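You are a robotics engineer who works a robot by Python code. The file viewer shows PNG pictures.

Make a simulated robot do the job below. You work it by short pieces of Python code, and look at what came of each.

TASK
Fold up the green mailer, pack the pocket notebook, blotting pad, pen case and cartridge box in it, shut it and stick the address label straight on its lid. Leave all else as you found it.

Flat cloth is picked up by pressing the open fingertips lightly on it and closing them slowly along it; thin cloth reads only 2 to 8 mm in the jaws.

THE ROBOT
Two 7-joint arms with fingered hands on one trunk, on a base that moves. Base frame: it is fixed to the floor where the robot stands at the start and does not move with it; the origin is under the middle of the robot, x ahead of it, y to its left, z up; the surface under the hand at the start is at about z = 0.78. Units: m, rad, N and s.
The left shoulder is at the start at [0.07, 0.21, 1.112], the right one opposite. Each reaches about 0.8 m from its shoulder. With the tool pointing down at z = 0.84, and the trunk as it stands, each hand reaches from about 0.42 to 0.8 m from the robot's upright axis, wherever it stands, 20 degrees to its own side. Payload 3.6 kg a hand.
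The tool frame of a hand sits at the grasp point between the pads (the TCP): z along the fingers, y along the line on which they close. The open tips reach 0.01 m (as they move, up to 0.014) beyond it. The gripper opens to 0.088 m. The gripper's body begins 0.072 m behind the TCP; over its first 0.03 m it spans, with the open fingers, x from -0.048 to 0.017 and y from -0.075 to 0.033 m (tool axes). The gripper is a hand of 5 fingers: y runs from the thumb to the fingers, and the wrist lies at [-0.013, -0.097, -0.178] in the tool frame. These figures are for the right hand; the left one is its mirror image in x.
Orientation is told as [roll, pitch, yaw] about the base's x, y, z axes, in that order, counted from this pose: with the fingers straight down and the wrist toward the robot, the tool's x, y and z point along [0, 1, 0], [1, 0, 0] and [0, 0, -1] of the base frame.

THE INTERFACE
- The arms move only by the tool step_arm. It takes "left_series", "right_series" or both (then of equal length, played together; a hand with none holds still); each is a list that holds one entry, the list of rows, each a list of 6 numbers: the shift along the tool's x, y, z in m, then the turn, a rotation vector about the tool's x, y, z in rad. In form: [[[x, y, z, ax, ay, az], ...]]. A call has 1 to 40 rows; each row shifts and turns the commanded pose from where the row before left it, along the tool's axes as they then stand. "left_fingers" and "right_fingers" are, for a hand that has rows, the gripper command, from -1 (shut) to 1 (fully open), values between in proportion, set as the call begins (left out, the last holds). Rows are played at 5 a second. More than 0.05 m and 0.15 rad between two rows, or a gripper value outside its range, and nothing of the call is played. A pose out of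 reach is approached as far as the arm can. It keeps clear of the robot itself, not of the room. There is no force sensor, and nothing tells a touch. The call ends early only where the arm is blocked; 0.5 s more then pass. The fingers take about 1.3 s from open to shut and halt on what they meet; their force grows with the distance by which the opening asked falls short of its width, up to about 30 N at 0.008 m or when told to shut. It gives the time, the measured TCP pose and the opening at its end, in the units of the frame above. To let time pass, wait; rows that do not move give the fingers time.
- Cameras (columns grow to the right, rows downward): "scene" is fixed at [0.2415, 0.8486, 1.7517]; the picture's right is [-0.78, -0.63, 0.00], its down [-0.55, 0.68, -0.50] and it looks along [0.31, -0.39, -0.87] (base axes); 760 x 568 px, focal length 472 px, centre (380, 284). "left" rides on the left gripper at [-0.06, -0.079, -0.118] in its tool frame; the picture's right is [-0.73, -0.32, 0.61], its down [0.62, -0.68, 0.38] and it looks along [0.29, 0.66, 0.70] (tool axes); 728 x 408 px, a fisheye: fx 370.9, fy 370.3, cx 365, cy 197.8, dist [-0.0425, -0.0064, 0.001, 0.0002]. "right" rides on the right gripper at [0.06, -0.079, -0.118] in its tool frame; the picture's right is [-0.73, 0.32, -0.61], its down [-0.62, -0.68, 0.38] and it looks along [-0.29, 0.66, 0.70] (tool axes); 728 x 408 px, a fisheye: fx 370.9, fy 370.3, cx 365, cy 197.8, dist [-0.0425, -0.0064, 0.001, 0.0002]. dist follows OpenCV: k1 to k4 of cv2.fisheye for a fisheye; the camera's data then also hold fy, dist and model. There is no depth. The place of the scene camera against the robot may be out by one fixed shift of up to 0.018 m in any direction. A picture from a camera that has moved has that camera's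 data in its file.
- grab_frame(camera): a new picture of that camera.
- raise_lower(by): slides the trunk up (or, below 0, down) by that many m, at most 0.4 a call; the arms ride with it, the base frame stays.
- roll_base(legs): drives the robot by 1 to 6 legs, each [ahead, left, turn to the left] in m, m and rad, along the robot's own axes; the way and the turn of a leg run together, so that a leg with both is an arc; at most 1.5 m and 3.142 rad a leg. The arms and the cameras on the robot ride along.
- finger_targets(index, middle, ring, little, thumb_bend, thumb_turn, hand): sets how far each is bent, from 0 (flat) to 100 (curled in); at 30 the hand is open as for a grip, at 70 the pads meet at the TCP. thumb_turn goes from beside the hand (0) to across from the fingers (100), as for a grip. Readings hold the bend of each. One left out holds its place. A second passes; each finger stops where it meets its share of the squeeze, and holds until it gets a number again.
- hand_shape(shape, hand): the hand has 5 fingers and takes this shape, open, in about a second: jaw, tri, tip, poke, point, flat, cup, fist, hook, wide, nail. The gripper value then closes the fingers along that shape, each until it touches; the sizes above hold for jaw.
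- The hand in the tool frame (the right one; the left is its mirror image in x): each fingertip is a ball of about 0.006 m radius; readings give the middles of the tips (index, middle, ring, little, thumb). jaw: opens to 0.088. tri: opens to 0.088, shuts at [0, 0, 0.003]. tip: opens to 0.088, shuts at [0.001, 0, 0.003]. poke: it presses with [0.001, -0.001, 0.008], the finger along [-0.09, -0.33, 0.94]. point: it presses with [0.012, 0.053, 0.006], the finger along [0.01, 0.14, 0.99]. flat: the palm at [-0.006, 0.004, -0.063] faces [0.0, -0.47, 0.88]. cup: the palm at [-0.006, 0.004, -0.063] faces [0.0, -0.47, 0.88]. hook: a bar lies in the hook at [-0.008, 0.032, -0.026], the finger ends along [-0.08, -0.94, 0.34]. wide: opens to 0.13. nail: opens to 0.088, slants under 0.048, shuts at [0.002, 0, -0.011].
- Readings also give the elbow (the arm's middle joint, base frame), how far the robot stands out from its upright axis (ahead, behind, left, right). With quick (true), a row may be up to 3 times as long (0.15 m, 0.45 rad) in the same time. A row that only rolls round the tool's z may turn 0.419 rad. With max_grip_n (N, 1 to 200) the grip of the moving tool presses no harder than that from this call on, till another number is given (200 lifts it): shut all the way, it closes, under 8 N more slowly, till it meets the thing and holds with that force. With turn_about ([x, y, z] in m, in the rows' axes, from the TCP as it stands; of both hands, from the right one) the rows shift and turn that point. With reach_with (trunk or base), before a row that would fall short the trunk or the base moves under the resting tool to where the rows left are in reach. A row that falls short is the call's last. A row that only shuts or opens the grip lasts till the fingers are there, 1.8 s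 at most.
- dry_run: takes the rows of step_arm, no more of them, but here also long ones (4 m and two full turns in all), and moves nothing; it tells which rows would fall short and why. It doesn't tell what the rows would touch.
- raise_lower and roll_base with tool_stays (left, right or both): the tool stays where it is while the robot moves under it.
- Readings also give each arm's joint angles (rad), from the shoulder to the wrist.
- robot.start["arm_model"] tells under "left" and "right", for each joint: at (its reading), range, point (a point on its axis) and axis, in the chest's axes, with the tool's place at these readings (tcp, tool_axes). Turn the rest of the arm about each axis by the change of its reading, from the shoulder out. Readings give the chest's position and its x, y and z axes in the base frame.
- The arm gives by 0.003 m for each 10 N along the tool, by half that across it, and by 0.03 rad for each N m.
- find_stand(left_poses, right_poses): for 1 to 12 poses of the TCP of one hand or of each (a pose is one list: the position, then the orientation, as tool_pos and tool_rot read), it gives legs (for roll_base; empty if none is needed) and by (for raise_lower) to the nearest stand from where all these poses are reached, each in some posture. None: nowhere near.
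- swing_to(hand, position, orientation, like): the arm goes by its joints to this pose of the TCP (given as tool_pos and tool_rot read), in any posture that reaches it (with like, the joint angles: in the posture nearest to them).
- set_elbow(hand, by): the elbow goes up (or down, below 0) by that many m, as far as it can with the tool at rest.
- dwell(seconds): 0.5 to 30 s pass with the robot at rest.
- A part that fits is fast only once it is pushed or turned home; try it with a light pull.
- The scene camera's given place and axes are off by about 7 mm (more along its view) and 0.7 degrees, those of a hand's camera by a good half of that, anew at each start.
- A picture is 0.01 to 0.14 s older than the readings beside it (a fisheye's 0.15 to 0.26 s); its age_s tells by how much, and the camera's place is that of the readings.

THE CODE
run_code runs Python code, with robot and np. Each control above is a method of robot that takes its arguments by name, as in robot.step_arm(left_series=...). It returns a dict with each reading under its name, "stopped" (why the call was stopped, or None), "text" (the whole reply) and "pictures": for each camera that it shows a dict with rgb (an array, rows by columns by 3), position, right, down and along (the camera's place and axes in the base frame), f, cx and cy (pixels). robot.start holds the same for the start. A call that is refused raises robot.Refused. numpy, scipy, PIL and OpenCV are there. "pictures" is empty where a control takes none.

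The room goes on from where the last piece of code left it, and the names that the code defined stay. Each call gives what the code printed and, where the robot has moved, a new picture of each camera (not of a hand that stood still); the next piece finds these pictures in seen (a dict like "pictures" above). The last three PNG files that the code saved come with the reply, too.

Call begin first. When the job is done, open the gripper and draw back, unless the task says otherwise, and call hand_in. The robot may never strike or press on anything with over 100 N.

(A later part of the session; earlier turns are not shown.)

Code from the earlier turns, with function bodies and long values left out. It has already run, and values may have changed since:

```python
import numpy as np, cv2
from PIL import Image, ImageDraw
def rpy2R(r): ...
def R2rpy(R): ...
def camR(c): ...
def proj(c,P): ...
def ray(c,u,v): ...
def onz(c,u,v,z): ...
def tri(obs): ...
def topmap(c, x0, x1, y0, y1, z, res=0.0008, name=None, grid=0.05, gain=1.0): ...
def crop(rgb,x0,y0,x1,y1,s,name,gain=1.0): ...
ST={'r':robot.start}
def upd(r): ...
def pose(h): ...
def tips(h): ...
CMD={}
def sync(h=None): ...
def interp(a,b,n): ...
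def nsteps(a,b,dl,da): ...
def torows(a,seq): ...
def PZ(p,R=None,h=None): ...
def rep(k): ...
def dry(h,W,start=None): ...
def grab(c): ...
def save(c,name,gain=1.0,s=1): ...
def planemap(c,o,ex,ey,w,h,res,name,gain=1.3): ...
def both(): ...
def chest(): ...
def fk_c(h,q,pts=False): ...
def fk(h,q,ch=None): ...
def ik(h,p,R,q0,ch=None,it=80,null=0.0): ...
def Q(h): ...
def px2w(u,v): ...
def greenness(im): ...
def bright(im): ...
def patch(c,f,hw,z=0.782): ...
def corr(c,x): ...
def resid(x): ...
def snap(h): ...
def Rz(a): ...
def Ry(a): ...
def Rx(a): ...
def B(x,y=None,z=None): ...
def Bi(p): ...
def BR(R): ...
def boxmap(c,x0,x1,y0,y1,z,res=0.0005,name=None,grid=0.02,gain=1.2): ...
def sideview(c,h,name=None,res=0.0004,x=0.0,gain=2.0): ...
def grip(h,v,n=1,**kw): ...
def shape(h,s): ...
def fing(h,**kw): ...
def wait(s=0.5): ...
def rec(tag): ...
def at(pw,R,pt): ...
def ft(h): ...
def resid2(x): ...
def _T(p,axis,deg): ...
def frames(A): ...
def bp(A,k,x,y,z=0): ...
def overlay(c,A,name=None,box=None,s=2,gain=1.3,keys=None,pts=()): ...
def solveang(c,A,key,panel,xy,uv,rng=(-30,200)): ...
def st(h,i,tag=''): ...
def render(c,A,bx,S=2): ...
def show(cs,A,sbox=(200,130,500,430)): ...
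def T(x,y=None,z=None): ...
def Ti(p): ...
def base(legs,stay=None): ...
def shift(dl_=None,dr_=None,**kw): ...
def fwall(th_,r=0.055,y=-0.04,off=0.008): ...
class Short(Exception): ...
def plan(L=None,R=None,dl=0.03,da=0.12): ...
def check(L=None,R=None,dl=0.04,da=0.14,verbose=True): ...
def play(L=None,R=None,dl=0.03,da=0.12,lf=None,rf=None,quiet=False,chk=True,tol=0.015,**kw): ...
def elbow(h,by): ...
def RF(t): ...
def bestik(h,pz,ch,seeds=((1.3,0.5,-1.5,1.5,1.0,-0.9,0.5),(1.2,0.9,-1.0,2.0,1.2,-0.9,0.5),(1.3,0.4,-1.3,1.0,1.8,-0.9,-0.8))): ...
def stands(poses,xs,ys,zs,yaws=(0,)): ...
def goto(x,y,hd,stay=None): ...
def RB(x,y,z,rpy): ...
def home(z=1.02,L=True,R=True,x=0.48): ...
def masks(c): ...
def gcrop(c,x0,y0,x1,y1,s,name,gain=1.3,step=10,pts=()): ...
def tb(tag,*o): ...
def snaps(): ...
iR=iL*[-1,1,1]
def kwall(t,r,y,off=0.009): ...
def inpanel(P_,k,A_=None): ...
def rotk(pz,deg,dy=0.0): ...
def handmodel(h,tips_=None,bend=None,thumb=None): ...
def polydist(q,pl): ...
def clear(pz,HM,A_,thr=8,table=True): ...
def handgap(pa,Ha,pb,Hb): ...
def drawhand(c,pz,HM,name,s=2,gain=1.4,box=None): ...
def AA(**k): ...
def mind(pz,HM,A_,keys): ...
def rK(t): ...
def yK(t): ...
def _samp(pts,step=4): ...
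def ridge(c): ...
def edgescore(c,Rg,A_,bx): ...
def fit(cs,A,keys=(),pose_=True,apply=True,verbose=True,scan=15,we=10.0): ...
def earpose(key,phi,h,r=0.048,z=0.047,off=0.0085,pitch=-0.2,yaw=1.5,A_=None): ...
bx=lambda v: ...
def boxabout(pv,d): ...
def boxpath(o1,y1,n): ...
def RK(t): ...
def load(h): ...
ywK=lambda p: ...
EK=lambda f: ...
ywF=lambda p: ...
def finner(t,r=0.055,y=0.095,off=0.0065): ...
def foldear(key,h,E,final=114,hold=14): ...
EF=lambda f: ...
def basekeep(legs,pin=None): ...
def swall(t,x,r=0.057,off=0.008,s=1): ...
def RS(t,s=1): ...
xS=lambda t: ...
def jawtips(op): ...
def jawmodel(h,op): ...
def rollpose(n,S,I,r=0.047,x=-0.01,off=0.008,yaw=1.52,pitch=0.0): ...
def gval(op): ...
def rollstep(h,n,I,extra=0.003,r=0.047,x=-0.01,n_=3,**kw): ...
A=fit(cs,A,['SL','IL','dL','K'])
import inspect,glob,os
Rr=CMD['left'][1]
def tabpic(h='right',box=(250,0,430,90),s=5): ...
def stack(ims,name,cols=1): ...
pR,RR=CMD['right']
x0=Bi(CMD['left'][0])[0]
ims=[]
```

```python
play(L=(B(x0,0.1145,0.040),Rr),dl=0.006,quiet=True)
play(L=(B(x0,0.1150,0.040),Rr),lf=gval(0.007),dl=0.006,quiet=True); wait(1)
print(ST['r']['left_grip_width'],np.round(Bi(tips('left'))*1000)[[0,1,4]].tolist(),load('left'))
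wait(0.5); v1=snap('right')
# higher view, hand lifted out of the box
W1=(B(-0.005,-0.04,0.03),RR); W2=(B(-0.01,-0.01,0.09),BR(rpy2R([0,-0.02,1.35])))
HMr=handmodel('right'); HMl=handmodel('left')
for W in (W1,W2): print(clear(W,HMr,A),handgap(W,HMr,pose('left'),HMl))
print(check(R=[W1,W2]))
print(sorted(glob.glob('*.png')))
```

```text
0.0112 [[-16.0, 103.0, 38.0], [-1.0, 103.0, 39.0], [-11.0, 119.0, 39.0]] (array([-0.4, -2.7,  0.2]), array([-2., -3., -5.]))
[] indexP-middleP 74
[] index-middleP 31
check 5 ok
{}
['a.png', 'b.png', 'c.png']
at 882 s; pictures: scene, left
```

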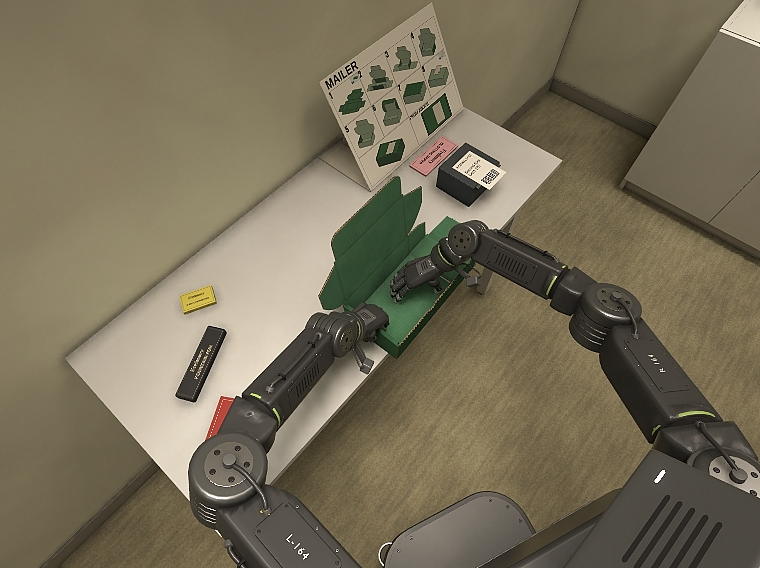

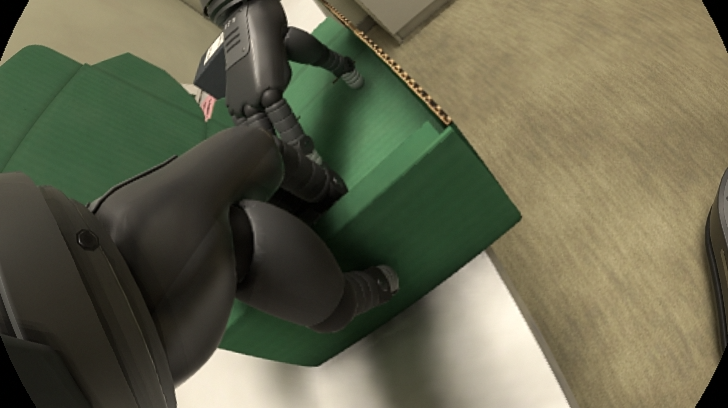

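```python
W1=(B(0.0,-0.03,0.015),BR(rpy2R([0,-0.02,1.3]))); W2=(B(-0.0,-0.015,0.10),BR(rpy2R([0,-0.02,1.45])))
for W in (W1,W2): print(clear(W,HMr,A),handgap(W,HMr,pose('left'),HMl))
play(R=[(CMD['right'][0]+[0,0,0.014],RR),W1],dl=0.02); wait(0.5); v2=snap('right')
play(R=W2,dl=0.02); wait(0.5); v3=snap('right')
def cropat(c,P,w=70,h=40,s=8,gain=2.2):
    u,v=np.round(proj(c,P)).astype(int); a=np.clip(np.asarray(c['rgb'])*gain,0,255).astype(np.uint8)
    return Image.fromarray(a).crop((u-w,v-h,u+w,v+h)).resize((2*w*s,2*h*s),Image.LANCZOS),(u-w,v-h)
ims=[]
for c in (v1,v2,v3):
    for x in (-0.037,0.037):
        m,o=cropat(c,B(x,0.111,0),50,30,8); ims.append(m); print(np.round(Bi(c['position']),3),o)
stack(ims,'a.png',2)
```

```text
['floor:middle 7'] indexP-middleP 61
[] index-middleP 36
Traceback (most recent call last):
  File "code107", line 3, in <module>
    play(R=[(CMD['right'][0]+[0,0,0.014],RR),W1],dl=0.02); wait(0.5); v2=snap('right')
    ~~~~^^^^^^^^^^^^^^^^^^^^^^^^^^^^^^^^^^^^^^^^^^^^^^^^^
Short: dry run: {'right hand would fall short': 'row 5 (row 5: joint 6 at its end (1 is at the shoulder); short by 0.004 m and 0.087 rad; the last pose is in reach with the trunk moved by -0.1 m; with reach_with the robot looks for a place from which the rows are in reach)'}
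at 884 s; pictures: scene
```

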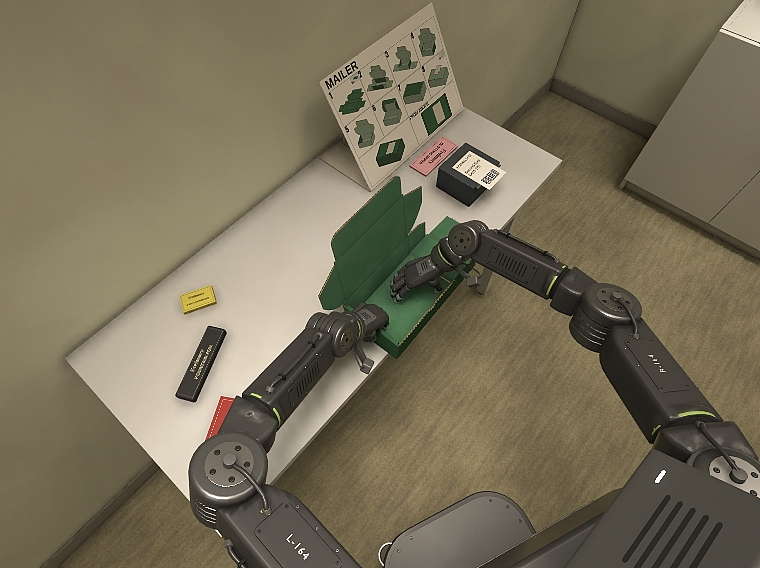

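```python
W1=(B(0.0,-0.02,0.03),BR(rpy2R([0,-0.2,1.2]))); W2=(B(-0.0,-0.015,0.10),BR(rpy2R([0,-0.02,1.35])))
for W in (W1,W2): print(clear(W,HMr,A),handgap(W,HMr,pose('left'),HMl))
play(R=[(CMD['right'][0]+[0,0,0.02],RR),W1],dl=0.02); wait(0.5); v2=snap('right')
play(R=W2,dl=0.02); wait(0.5); v3=snap('right')
def cropat(c,P,w=70,h=40,s=8,gain=2.2):
    u,v=np.round(proj(c,P)).astype(int); a=np.clip(np.asarray(c['rgb'])*gain,0,255).astype(np.uint8)
    return Image.fromarray(a).crop((u-w,v-h,u+w,v+h)).resize((2*w*s,2*h*s),Image.LANCZOS),(u-w,v-h)
ims=[]
for c in (v1,v2,v3):
    for x in (-0.037,0.037):
        m,o=cropat(c,B(x,0.111,0),50,30,8); ims.append(m); print(np.round(Bi(c['position']),3),o)
stack(ims,'a.png',2)
```

```text
[] index-middleP 51
[] index-middleP 37
right pos [0.5116 0.4015 0.8137] rpy [-0.007 -0.193  1.172] err [ 1.7 -3.2  1.7] mm [-0.009 -0.004 -0.022] w 0.0787 q [ 1.31  0.07 -1.31  0.14  2.14 -1.41 -1.73]
right pos [0.5103 0.4081 0.8834] rpy [-0.001 -0.01   1.325] err [ 0.4 -1.6  1.4] mm [-0.01   0.001 -0.018] w 0.0787 q [ 1.53  0.14 -1.79  0.43  2.42 -1.42 -1.6 ]
[-0.109 -0.064  0.128] (np.int64(213), np.int64(-5))
[-0.109 -0.064  0.128] (np.int64(308), np.int64(30))
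[-0.093 -0.093  0.134] (np.int64(214), np.int64(54))
[-0.093 -0.093  0.134] (np.int64(298), np.int64(102))
[-0.076 -0.081  0.221] (np.int64(212), np.int64(102))
[-0.076 -0.081  0.221] (np.int64(287), np.int64(146))
at 891 s; pictures: scene, right, a.png
```

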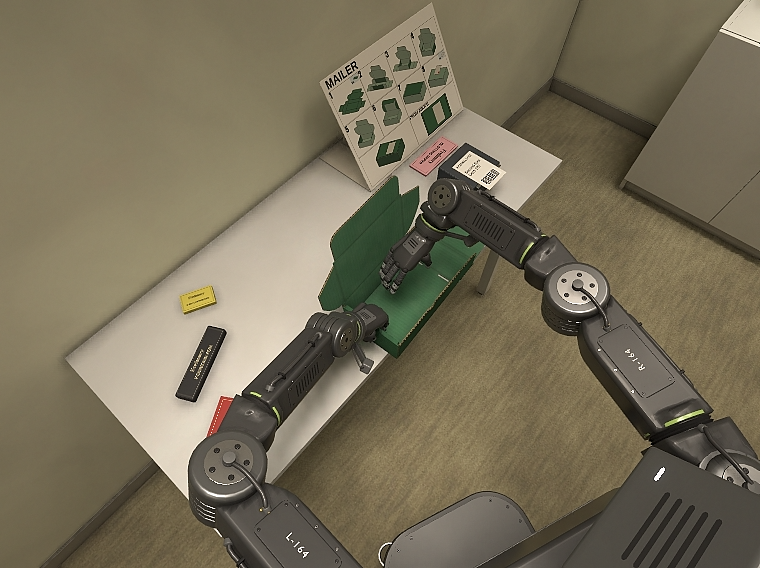

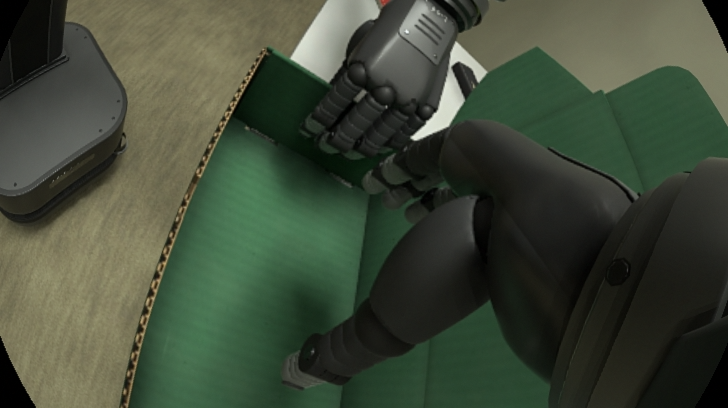

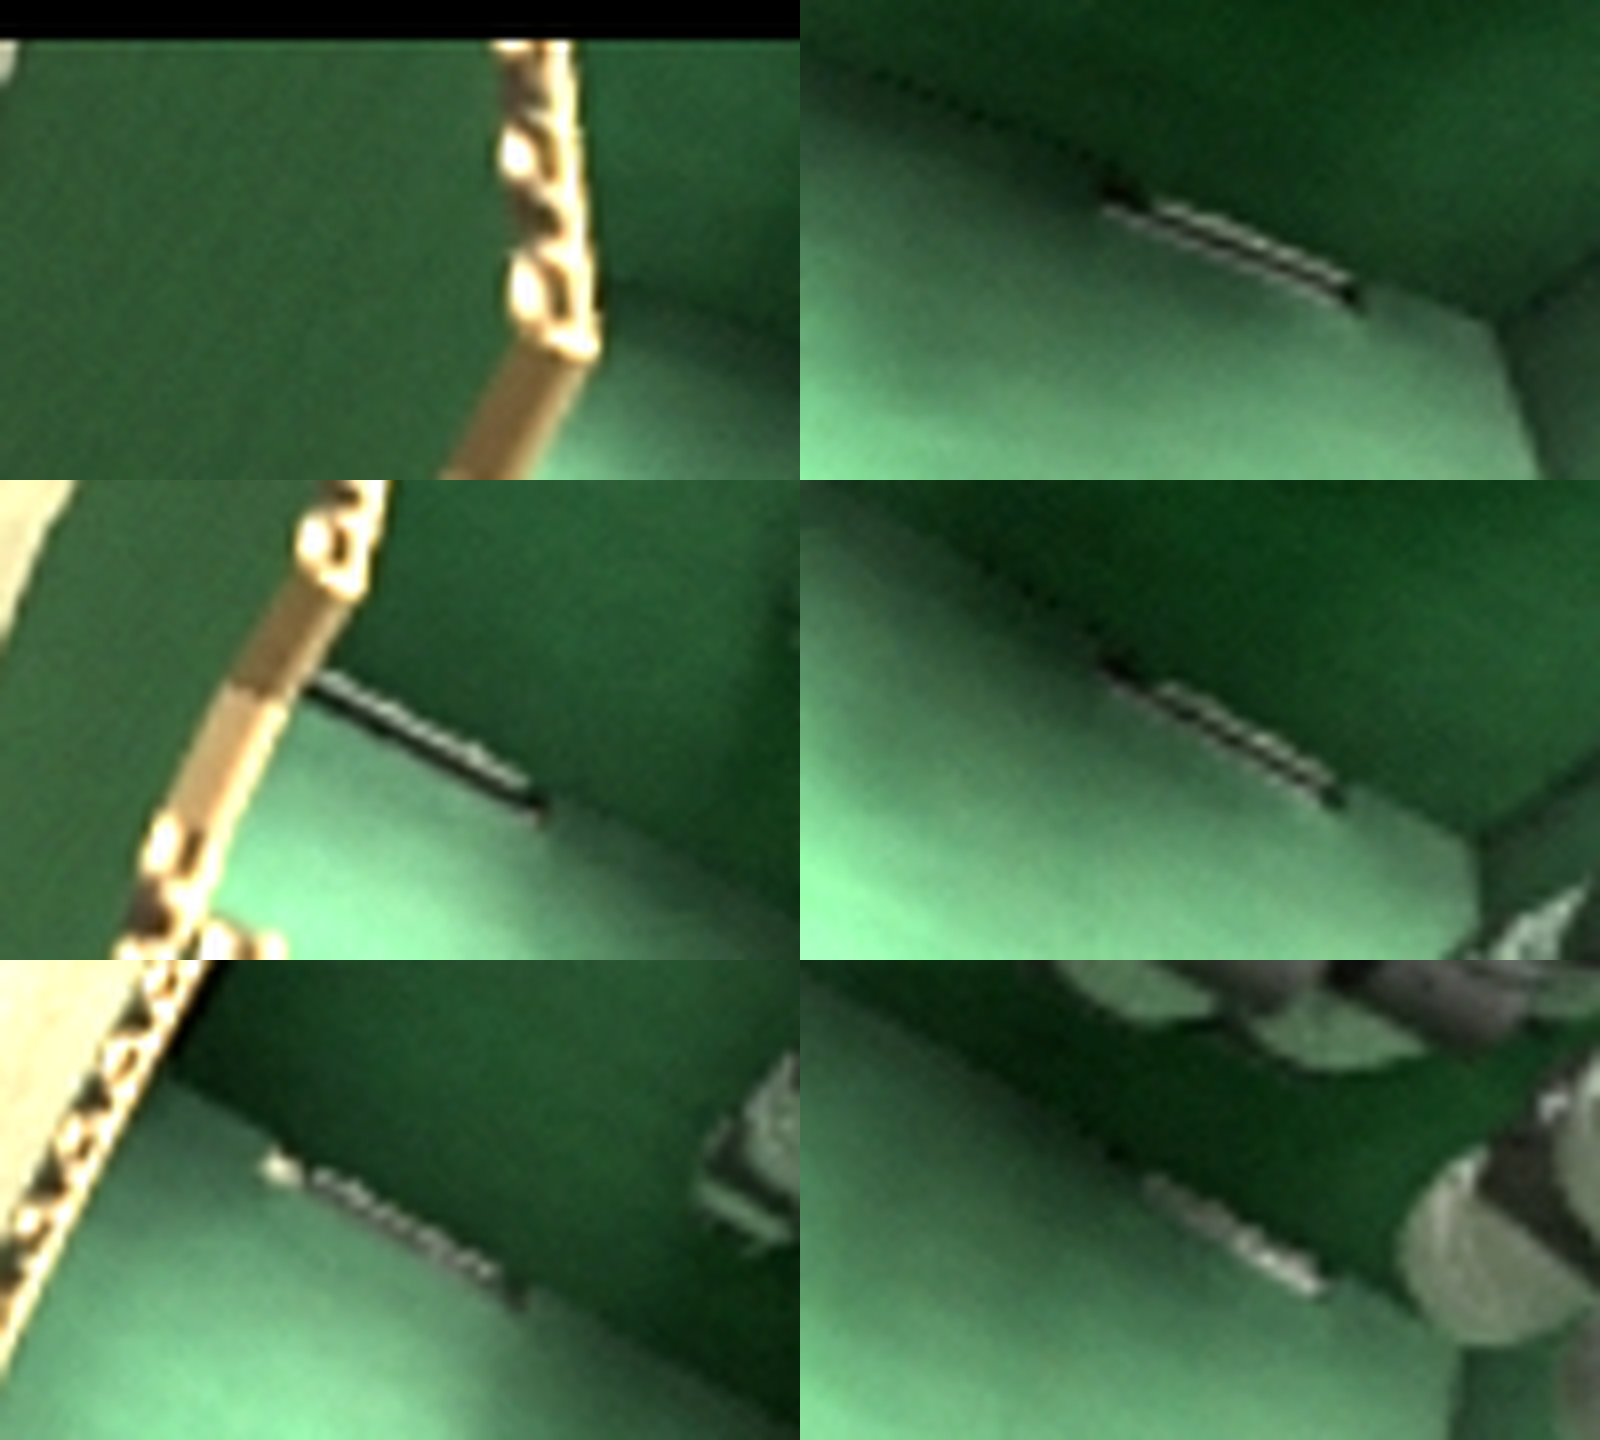

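```python
play(L=(B(x0,0.1145,0.040),Rr),lf=gval(0.024),dl=0.006,quiet=True); wait(0.6)
play(L=(B(0.008,0.1145,0.016),Rr),dl=0.008,quiet=True)
play(L=(B(0.008,0.1150,0.016),Rr),lf=gval(0.014),dl=0.006,quiet=True); wait(0.6)
print(ST['r']['left_grip_width'],np.round(Bi(tips('left'))*1000)[[0,1,4]].tolist(),load('left'))
play(R=(B(-0.07,-0.0,0.13),BR(rpy2R([0,-0.02,0.5]))),dl=0.03)
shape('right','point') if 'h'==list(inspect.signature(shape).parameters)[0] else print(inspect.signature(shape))
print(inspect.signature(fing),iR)
```

```text
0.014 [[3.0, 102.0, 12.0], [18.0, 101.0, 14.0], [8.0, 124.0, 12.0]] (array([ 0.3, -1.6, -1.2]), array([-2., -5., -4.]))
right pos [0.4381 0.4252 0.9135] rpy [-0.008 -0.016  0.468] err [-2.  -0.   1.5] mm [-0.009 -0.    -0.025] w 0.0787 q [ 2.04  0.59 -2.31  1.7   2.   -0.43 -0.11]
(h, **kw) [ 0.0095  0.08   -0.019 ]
at 904 s; pictures: scene, right, left
```

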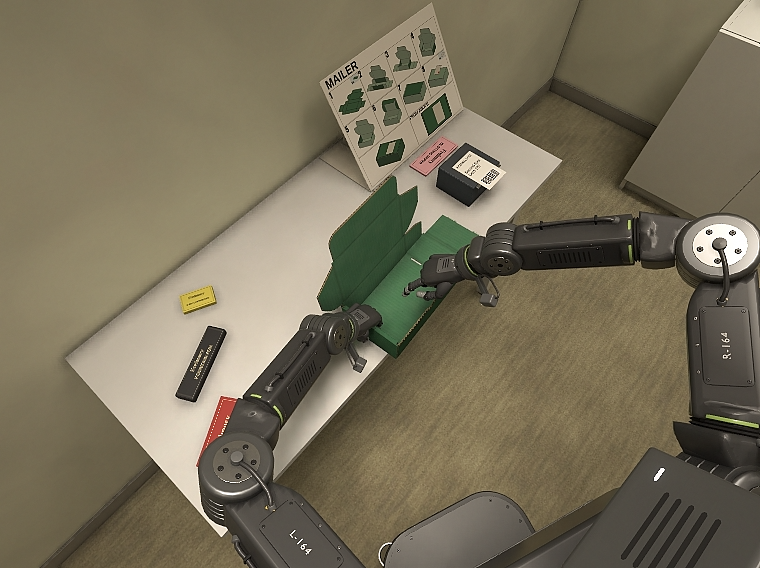

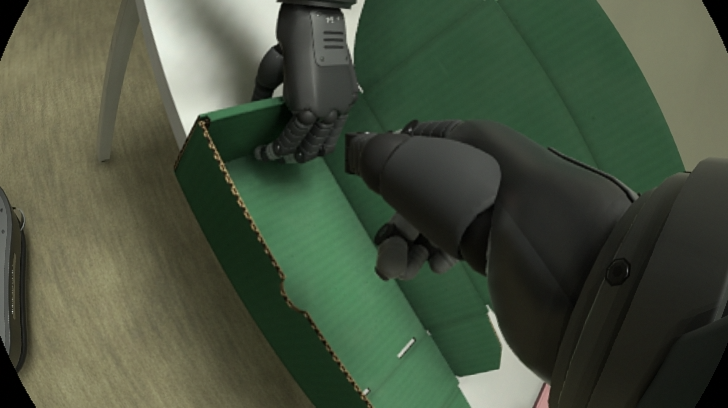

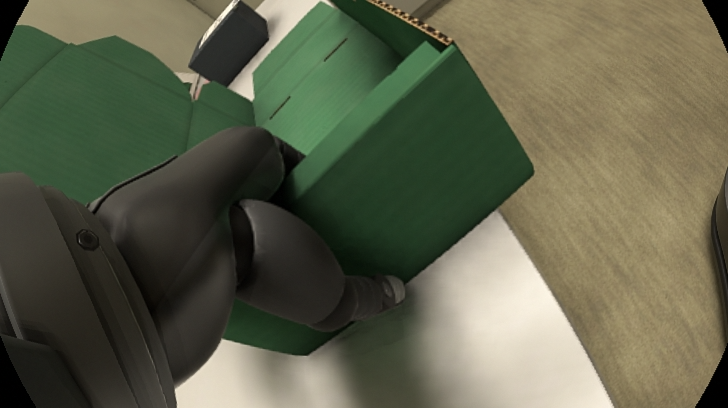

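```python
cs=snaps(); A.update(fit(cs,A,['F','K','SL'],scan=6)); A.update(fit(cs,A,['F','K','SL'],scan=3))
print(np.round(Bi(tips('left'))*1000),np.round(np.array(ft('right'))*1000))
show(cs,A)
ptR=np.array(ft('right')[0]); HMr=handmodel('right'); HMl=handmodel('left')
for yw in (0.1,0.3,0.5):
    W=at(B(-0.04,0.111,0.082),BR(rpy2R([0,-0.05,yw])),ptR)
    print(yw,clear(W,HMr,A),handgap(W,HMr,pose('left'),HMl),check(R=[(W[0]+[0,0,0.03],W[1]),W],verbose=False))
```

```text
box [0.5149 0.4247 0.021 ] {'F': 89.3, 'K': 84.5, 'SL': 89.2}
box [0.5149 0.4247 0.021 ] {'F': 89.3, 'K': 84.5, 'SL': 89.2}
[[  0. 102.  12.]
 [ 16. 101.  12.]
 [ 28.  93.  17.]
 [ 43. 103.  26.]
 [  8. 123.  11.]] [[ 12.  54.  -0.]
 [ -8.  -6. -47.]
 [-21.  -9. -52.]
 [-31.  -8. -56.]
 [ 15.  26. -23.]]
0.1 ['FL:index 6', 'SL:index 5', 'sL:index 0', 'IL:index 1'] index-palm 24 {}
0.3 ['FL:index 6', 'SL:index 5', 'sL:index 0', 'IL:index 1'] index-palm 24 {}
0.5 ['FL:index 6', 'SL:index 5', 'sL:index 0', 'IL:index 1'] index-palm 24 {}
at 904 s; pictures: scene, right, a.png, b.png, c.png
```

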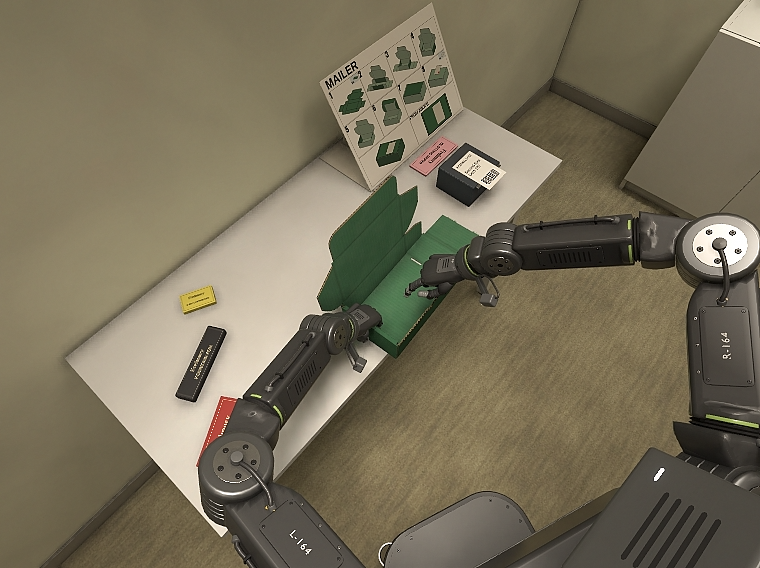

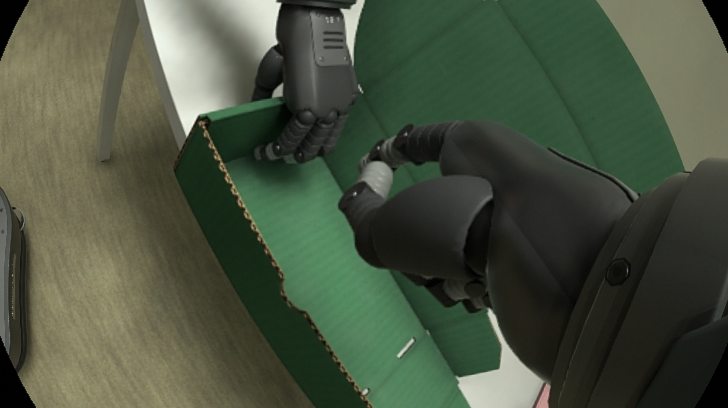

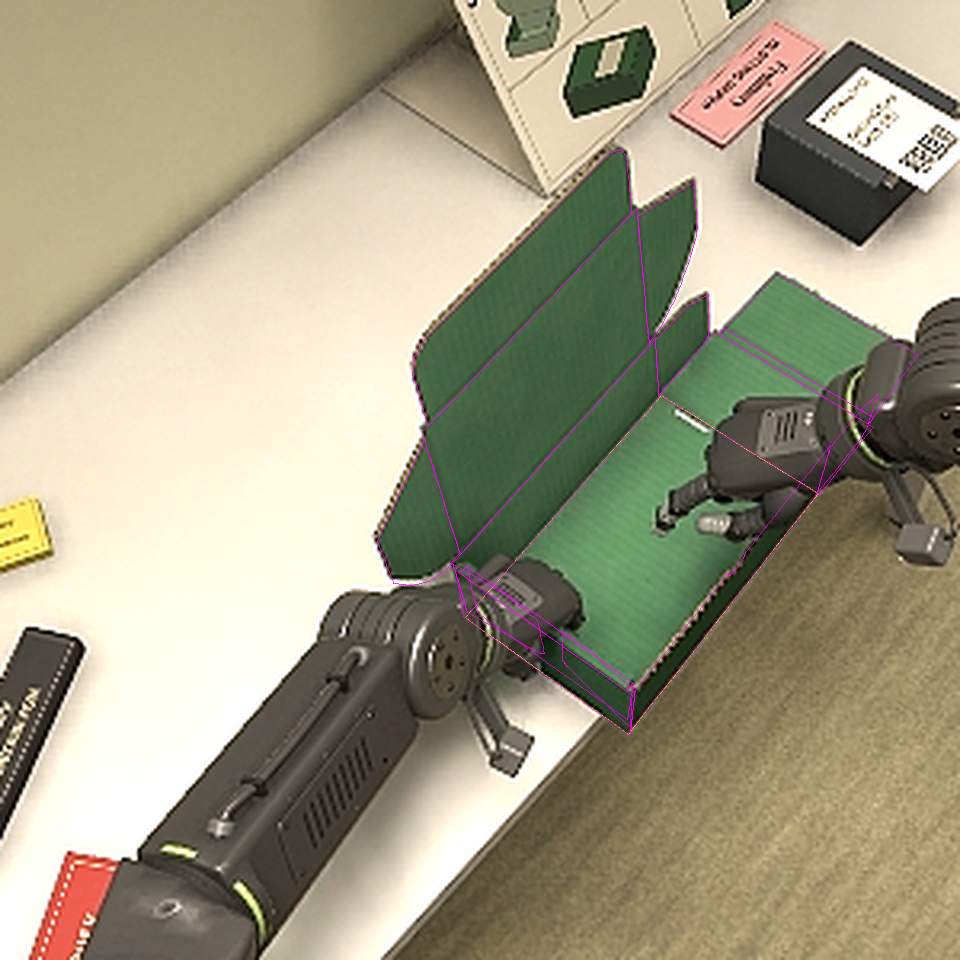

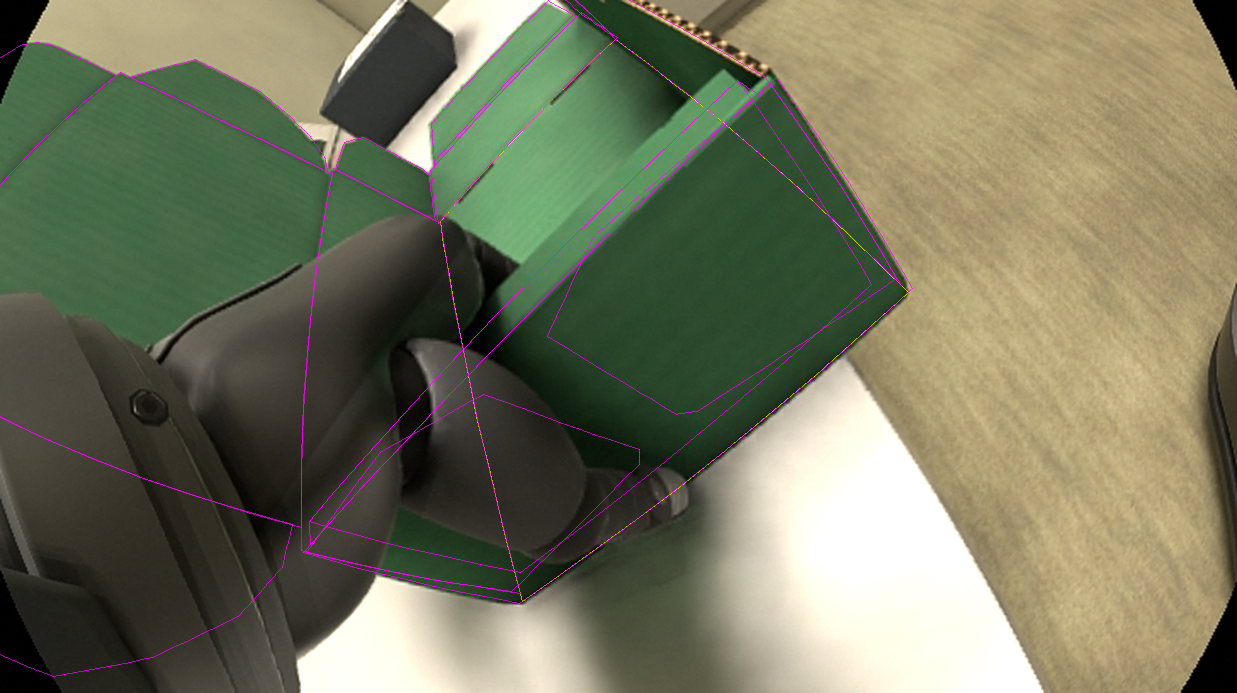

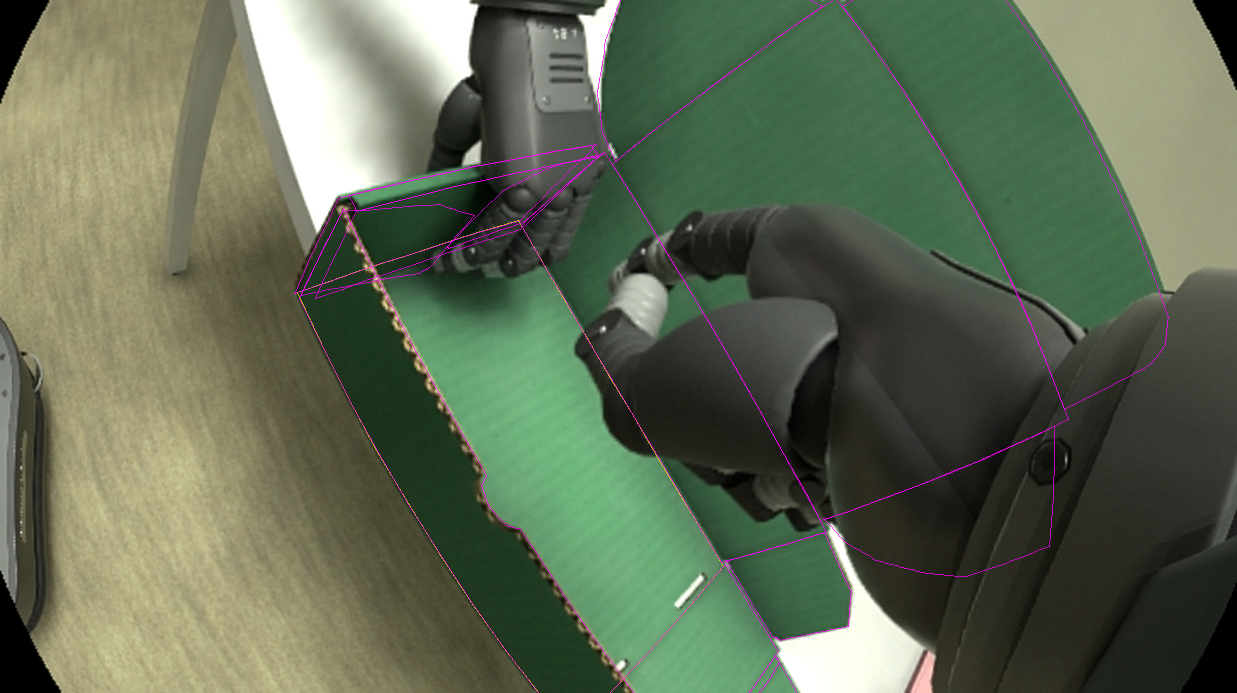

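```python
Rp=BR(rpy2R([0,0.0,0.5]))
PS=lambda z,y=0.1115,x=-0.033: at(B(x,y,z),Rp,ptR)
play(R=[PS(0.115,0.09,-0.04),PS(0.09)],dl=0.02)
def tabpic2(h,P,w=90,hh=55,s=5):
    wait(0.4); return cropat(snap(h),P,w,hh,s,2.0)[0]
ims=[tabpic2('right',B(-0.03,0.11,0.035))]
for z in (0.083,0.080,0.077,0.074,0.071):
    play(R=PS(z),dl=0.002,quiet=True); l=load('right')
    print(z,np.round(Bi(tips('right')[0])*1000,1),np.round(ft('right')[0]*1000,1),l,load('left')[0]); ims.append(tabpic2('right',B(-0.03,0.11,0.035)))
    if l[0][2]>4.5: break
stack(ims,'a.png',2)
```

```text
right pos [0.4415 0.5001 0.8728] rpy [-0.009  0.004  0.496] err [2.5 1.5 1.1] mm [-0.01  -0.001 -0.025] w 0.0806 q [ 1.89  0.48 -2.19  1.76  1.54 -0.46  0.36]
Traceback (most recent call last):
  File "code111", line 6, in <module>
    ims=[tabpic2('right',B(-0.03,0.11,0.035))]
         ~~~~~~~^^^^^^^^^^^^^^^^^^^^^^^^^^^^^
  File "code111", line 5, in tabpic2
    wait(0.4); return cropat(snap(h),P,w,hh,s,2.0)[0]
    ~~~~^^^^^
  File "code16", line 6, in wait
    def wait(s=0.5): return upd(robot.dwell(seconds=s))
                                ~~~~~~~~~~~^^^^^^^^^^^
Refused: 0.4 is not a number from 0.5 to 30
at 906 s; pictures: scene, right
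```

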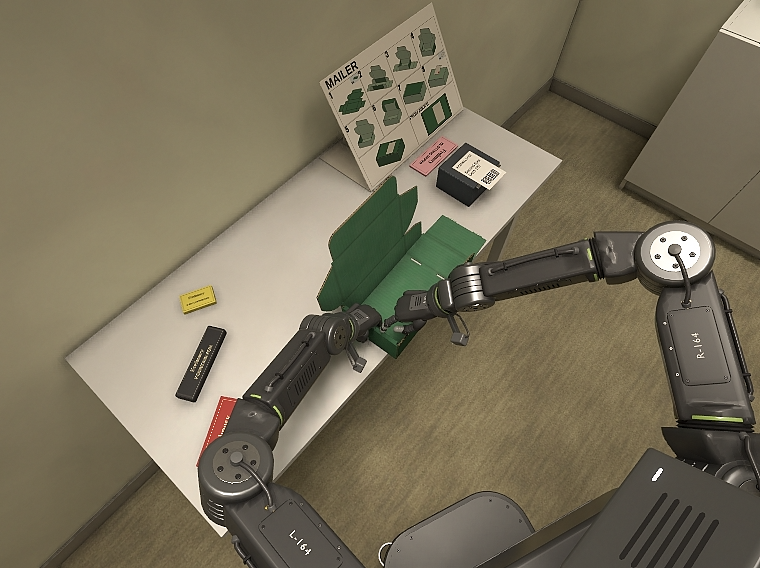

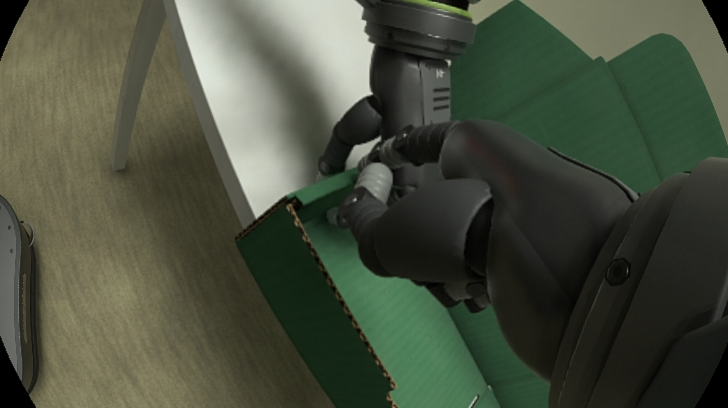

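```python
def tabpic2(h,P,w=90,hh=55,s=5):
    wait(0.5); return cropat(snap(h),P,w,hh,s,1.8)[0]
Pv=B(-0.05,0.112,0.074)
ims=[tabpic2('left',Pv)]
for z in (0.083,0.080,0.077,0.074,0.071):
    play(R=PS(z),dl=0.002,quiet=True); l=load('right')
    print(z,np.round(Bi(tips('right')[0])*1000,1),np.round(np.array(ft('right')[0])*1000,1),l,load('left')[0]); ims.append(tabpic2('left',Pv))
    if l[0][2]>4.5: break
stack(ims,'a.png',2)
```

```text
0.083 [-31.2 112.4  83.7] [11.8 53.6 -0.3] (array([0.8, 2. , 1. ]), array([-10.,  -1., -25.])) [ 0.2 -1.8 -1.1]
0.08 [-30.4 112.4  80.8] [11.5 54.1  0.4] (array([1.1, 2. , 1.7]), array([ -7.,  -2., -24.])) [ 0.1 -1.7 -1. ]
0.077 [-30.  112.2  79.4] [11.8 52.5 -0.1] (array([3. , 2.3, 2.3]), array([ -4., -10., -24.])) [-0.1 -1.6 -1. ]
0.074 [-30.4 111.9  80.7] [11.6 54.  -1.1] (array([1.3, 1.4, 5.2]), array([ -0., -16., -23.])) [-0.1 -0.9  1.3]
at 912 s; pictures: scene, right, a.png
```

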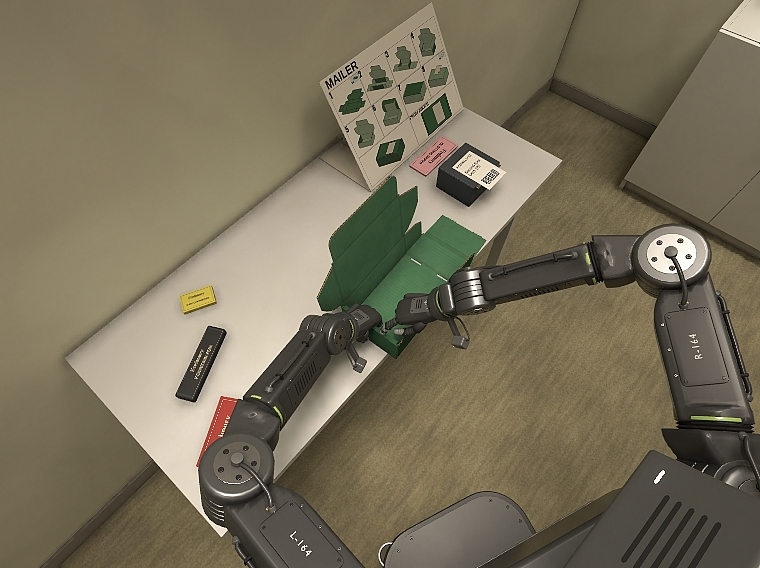

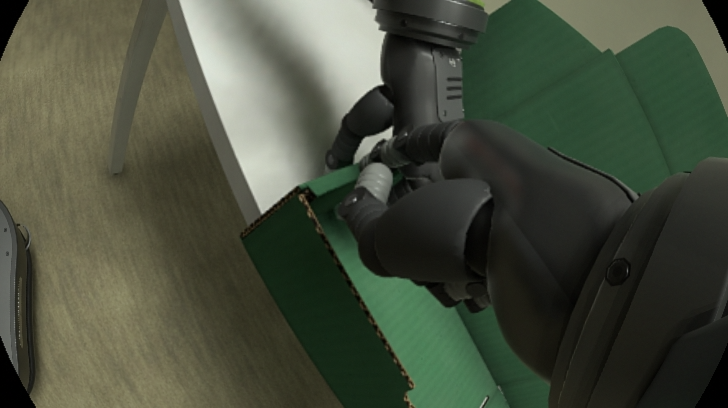

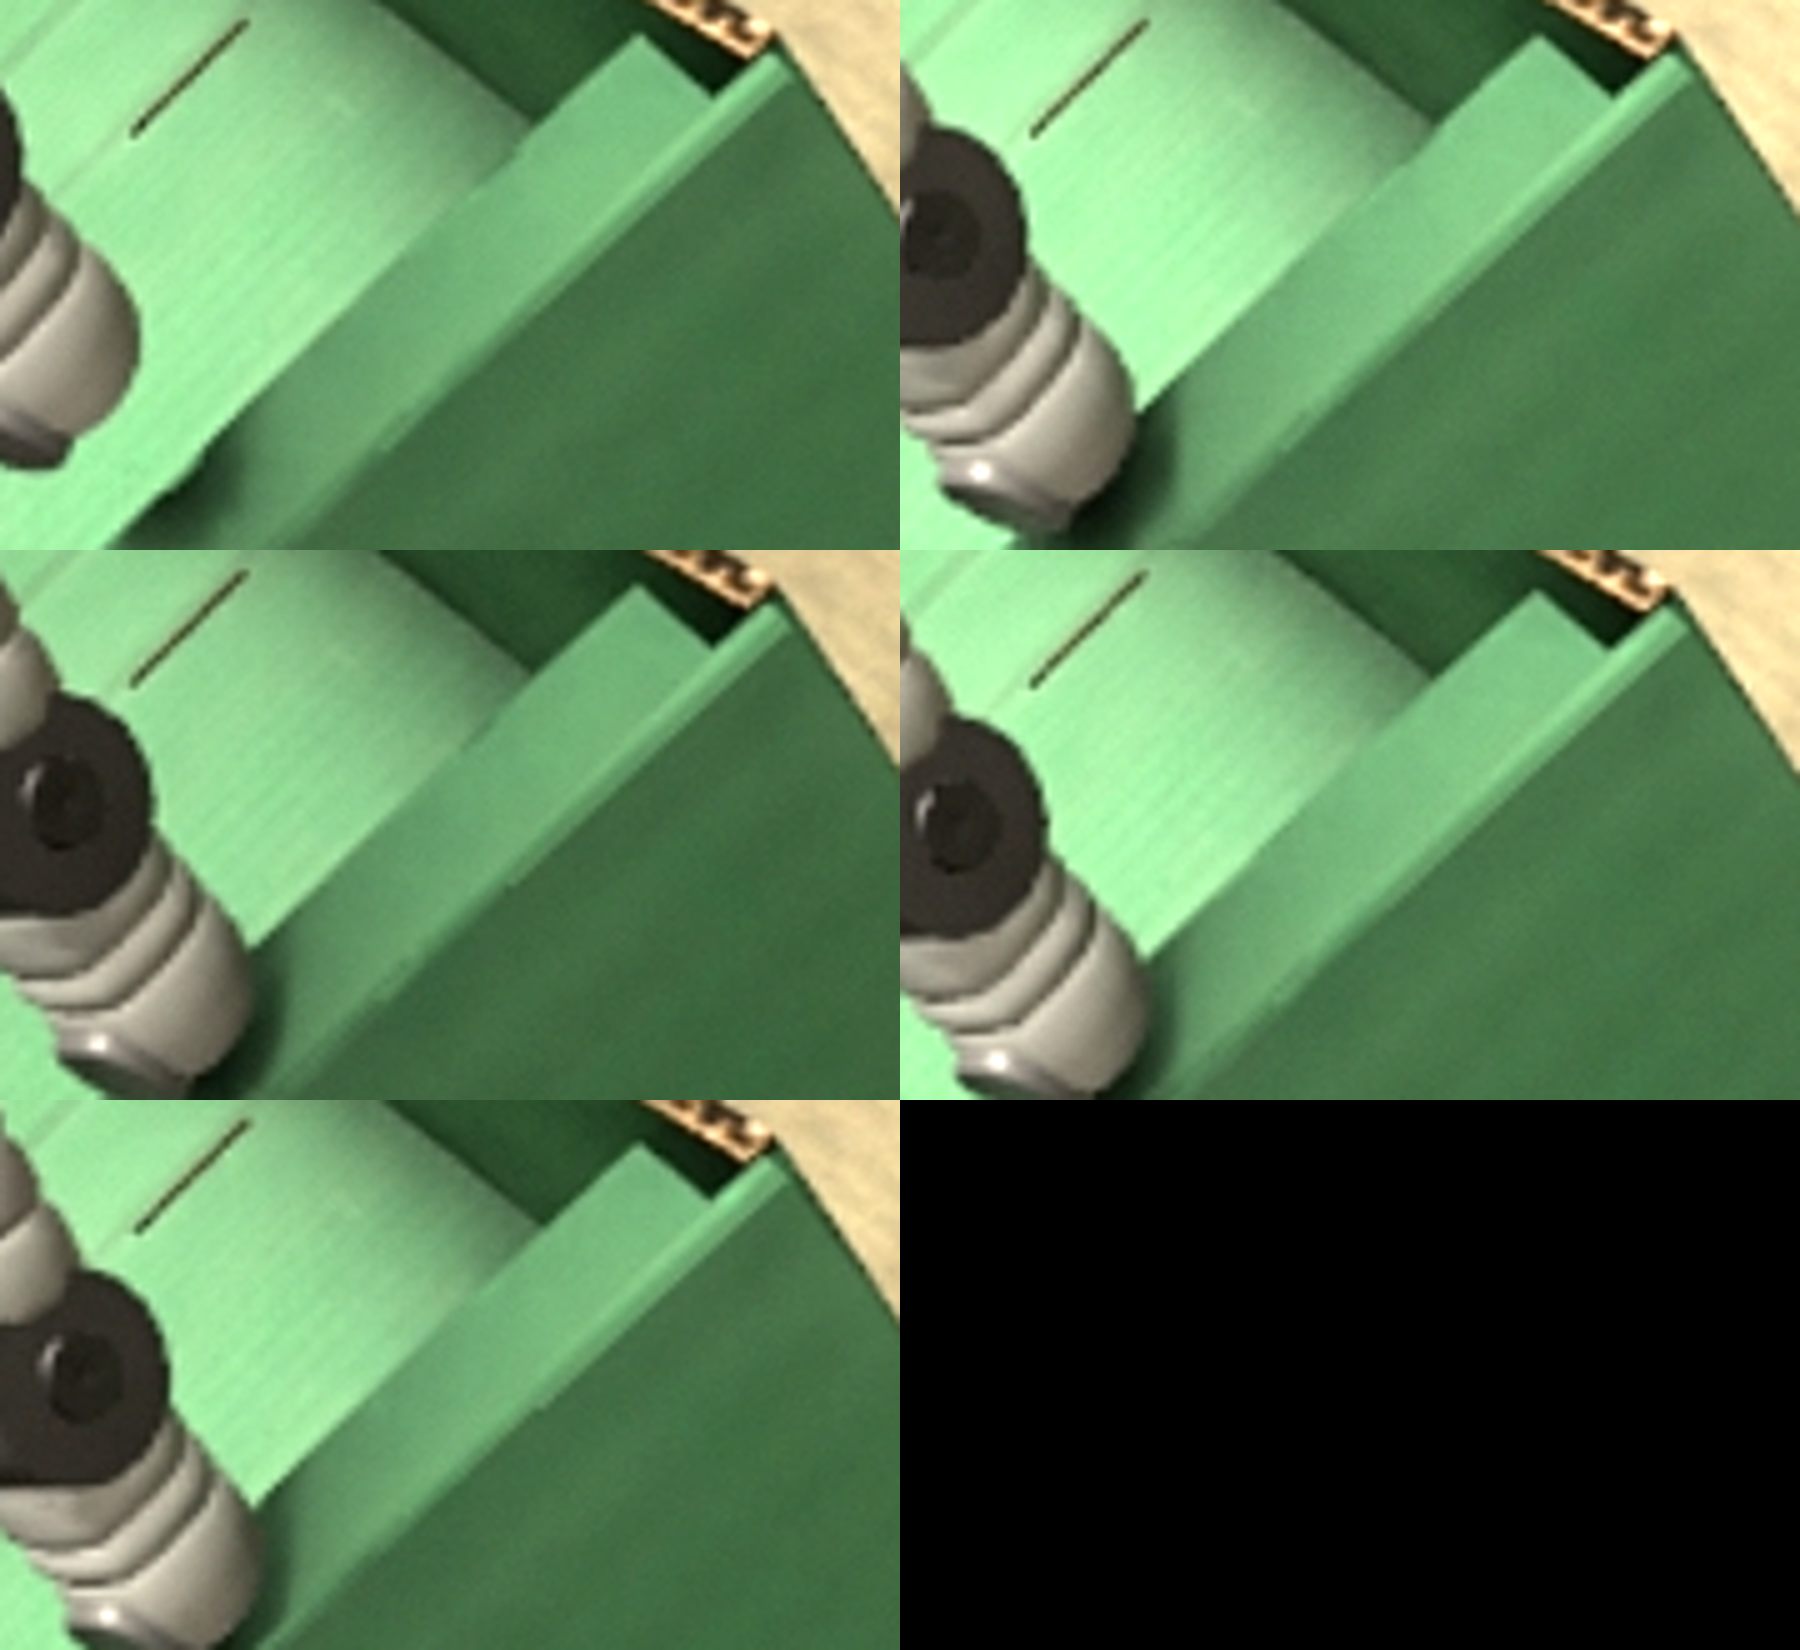

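```python
ims=[];ims2=[]
pl=CMD['left']
for op in (0.018,0.022,0.028,0.040):
    play(L=pl,lf=gval(op),quiet=True); wait(0.8)
    print(op,ST['r']['left_grip_width'],np.round(Bi(tips('left'))*1000)[[0,1,4]].tolist(),load('left')[0],'R',np.round(Bi(tips('right')[0])*1000,1),load('right')[0])
    ims.append(tabpic2('left',Pv)); ims2.append(cropat(snap('right'),B(-0.045,0.11,0.035),60,40,7,2.4)[0])
stack(ims,'a.png',2); stack(ims2,'b.png',2)
```

```text
0.018 0.0183 [[1.0, 99.0, 15.0], [16.0, 99.0, 15.0], [8.0, 129.0, 15.0]] [ 0.  -0.8  1.6] R [-31.8 112.9  80.3] [1.2 2.8 4.7]
0.022 0.0212 [[2.0, 98.0, 15.0], [15.0, 97.0, 15.0], [8.0, 131.0, 15.0]] [ 0.1 -0.6  1.5] R [-30.4 112.3  78.5] [1.5 3.1 4.9]
0.028 0.0273 [[1.0, 95.0, 15.0], [15.0, 93.0, 15.0], [7.0, 135.0, 14.0]] [ 0.1 -0.6  1.5] R [-29.3 113.7  80.1] [3.4 2.8 5.6]
0.04 0.0385 [[0.0, 88.0, 15.0], [16.0, 88.0, 15.0], [7.0, 140.0, 13.0]] [ 0.1 -0.6  1.5] R [-29.3 113.7  80.2] [3.4 2.8 5.7]
at 920 s; pictures: scene, left, a.png, b.png
```

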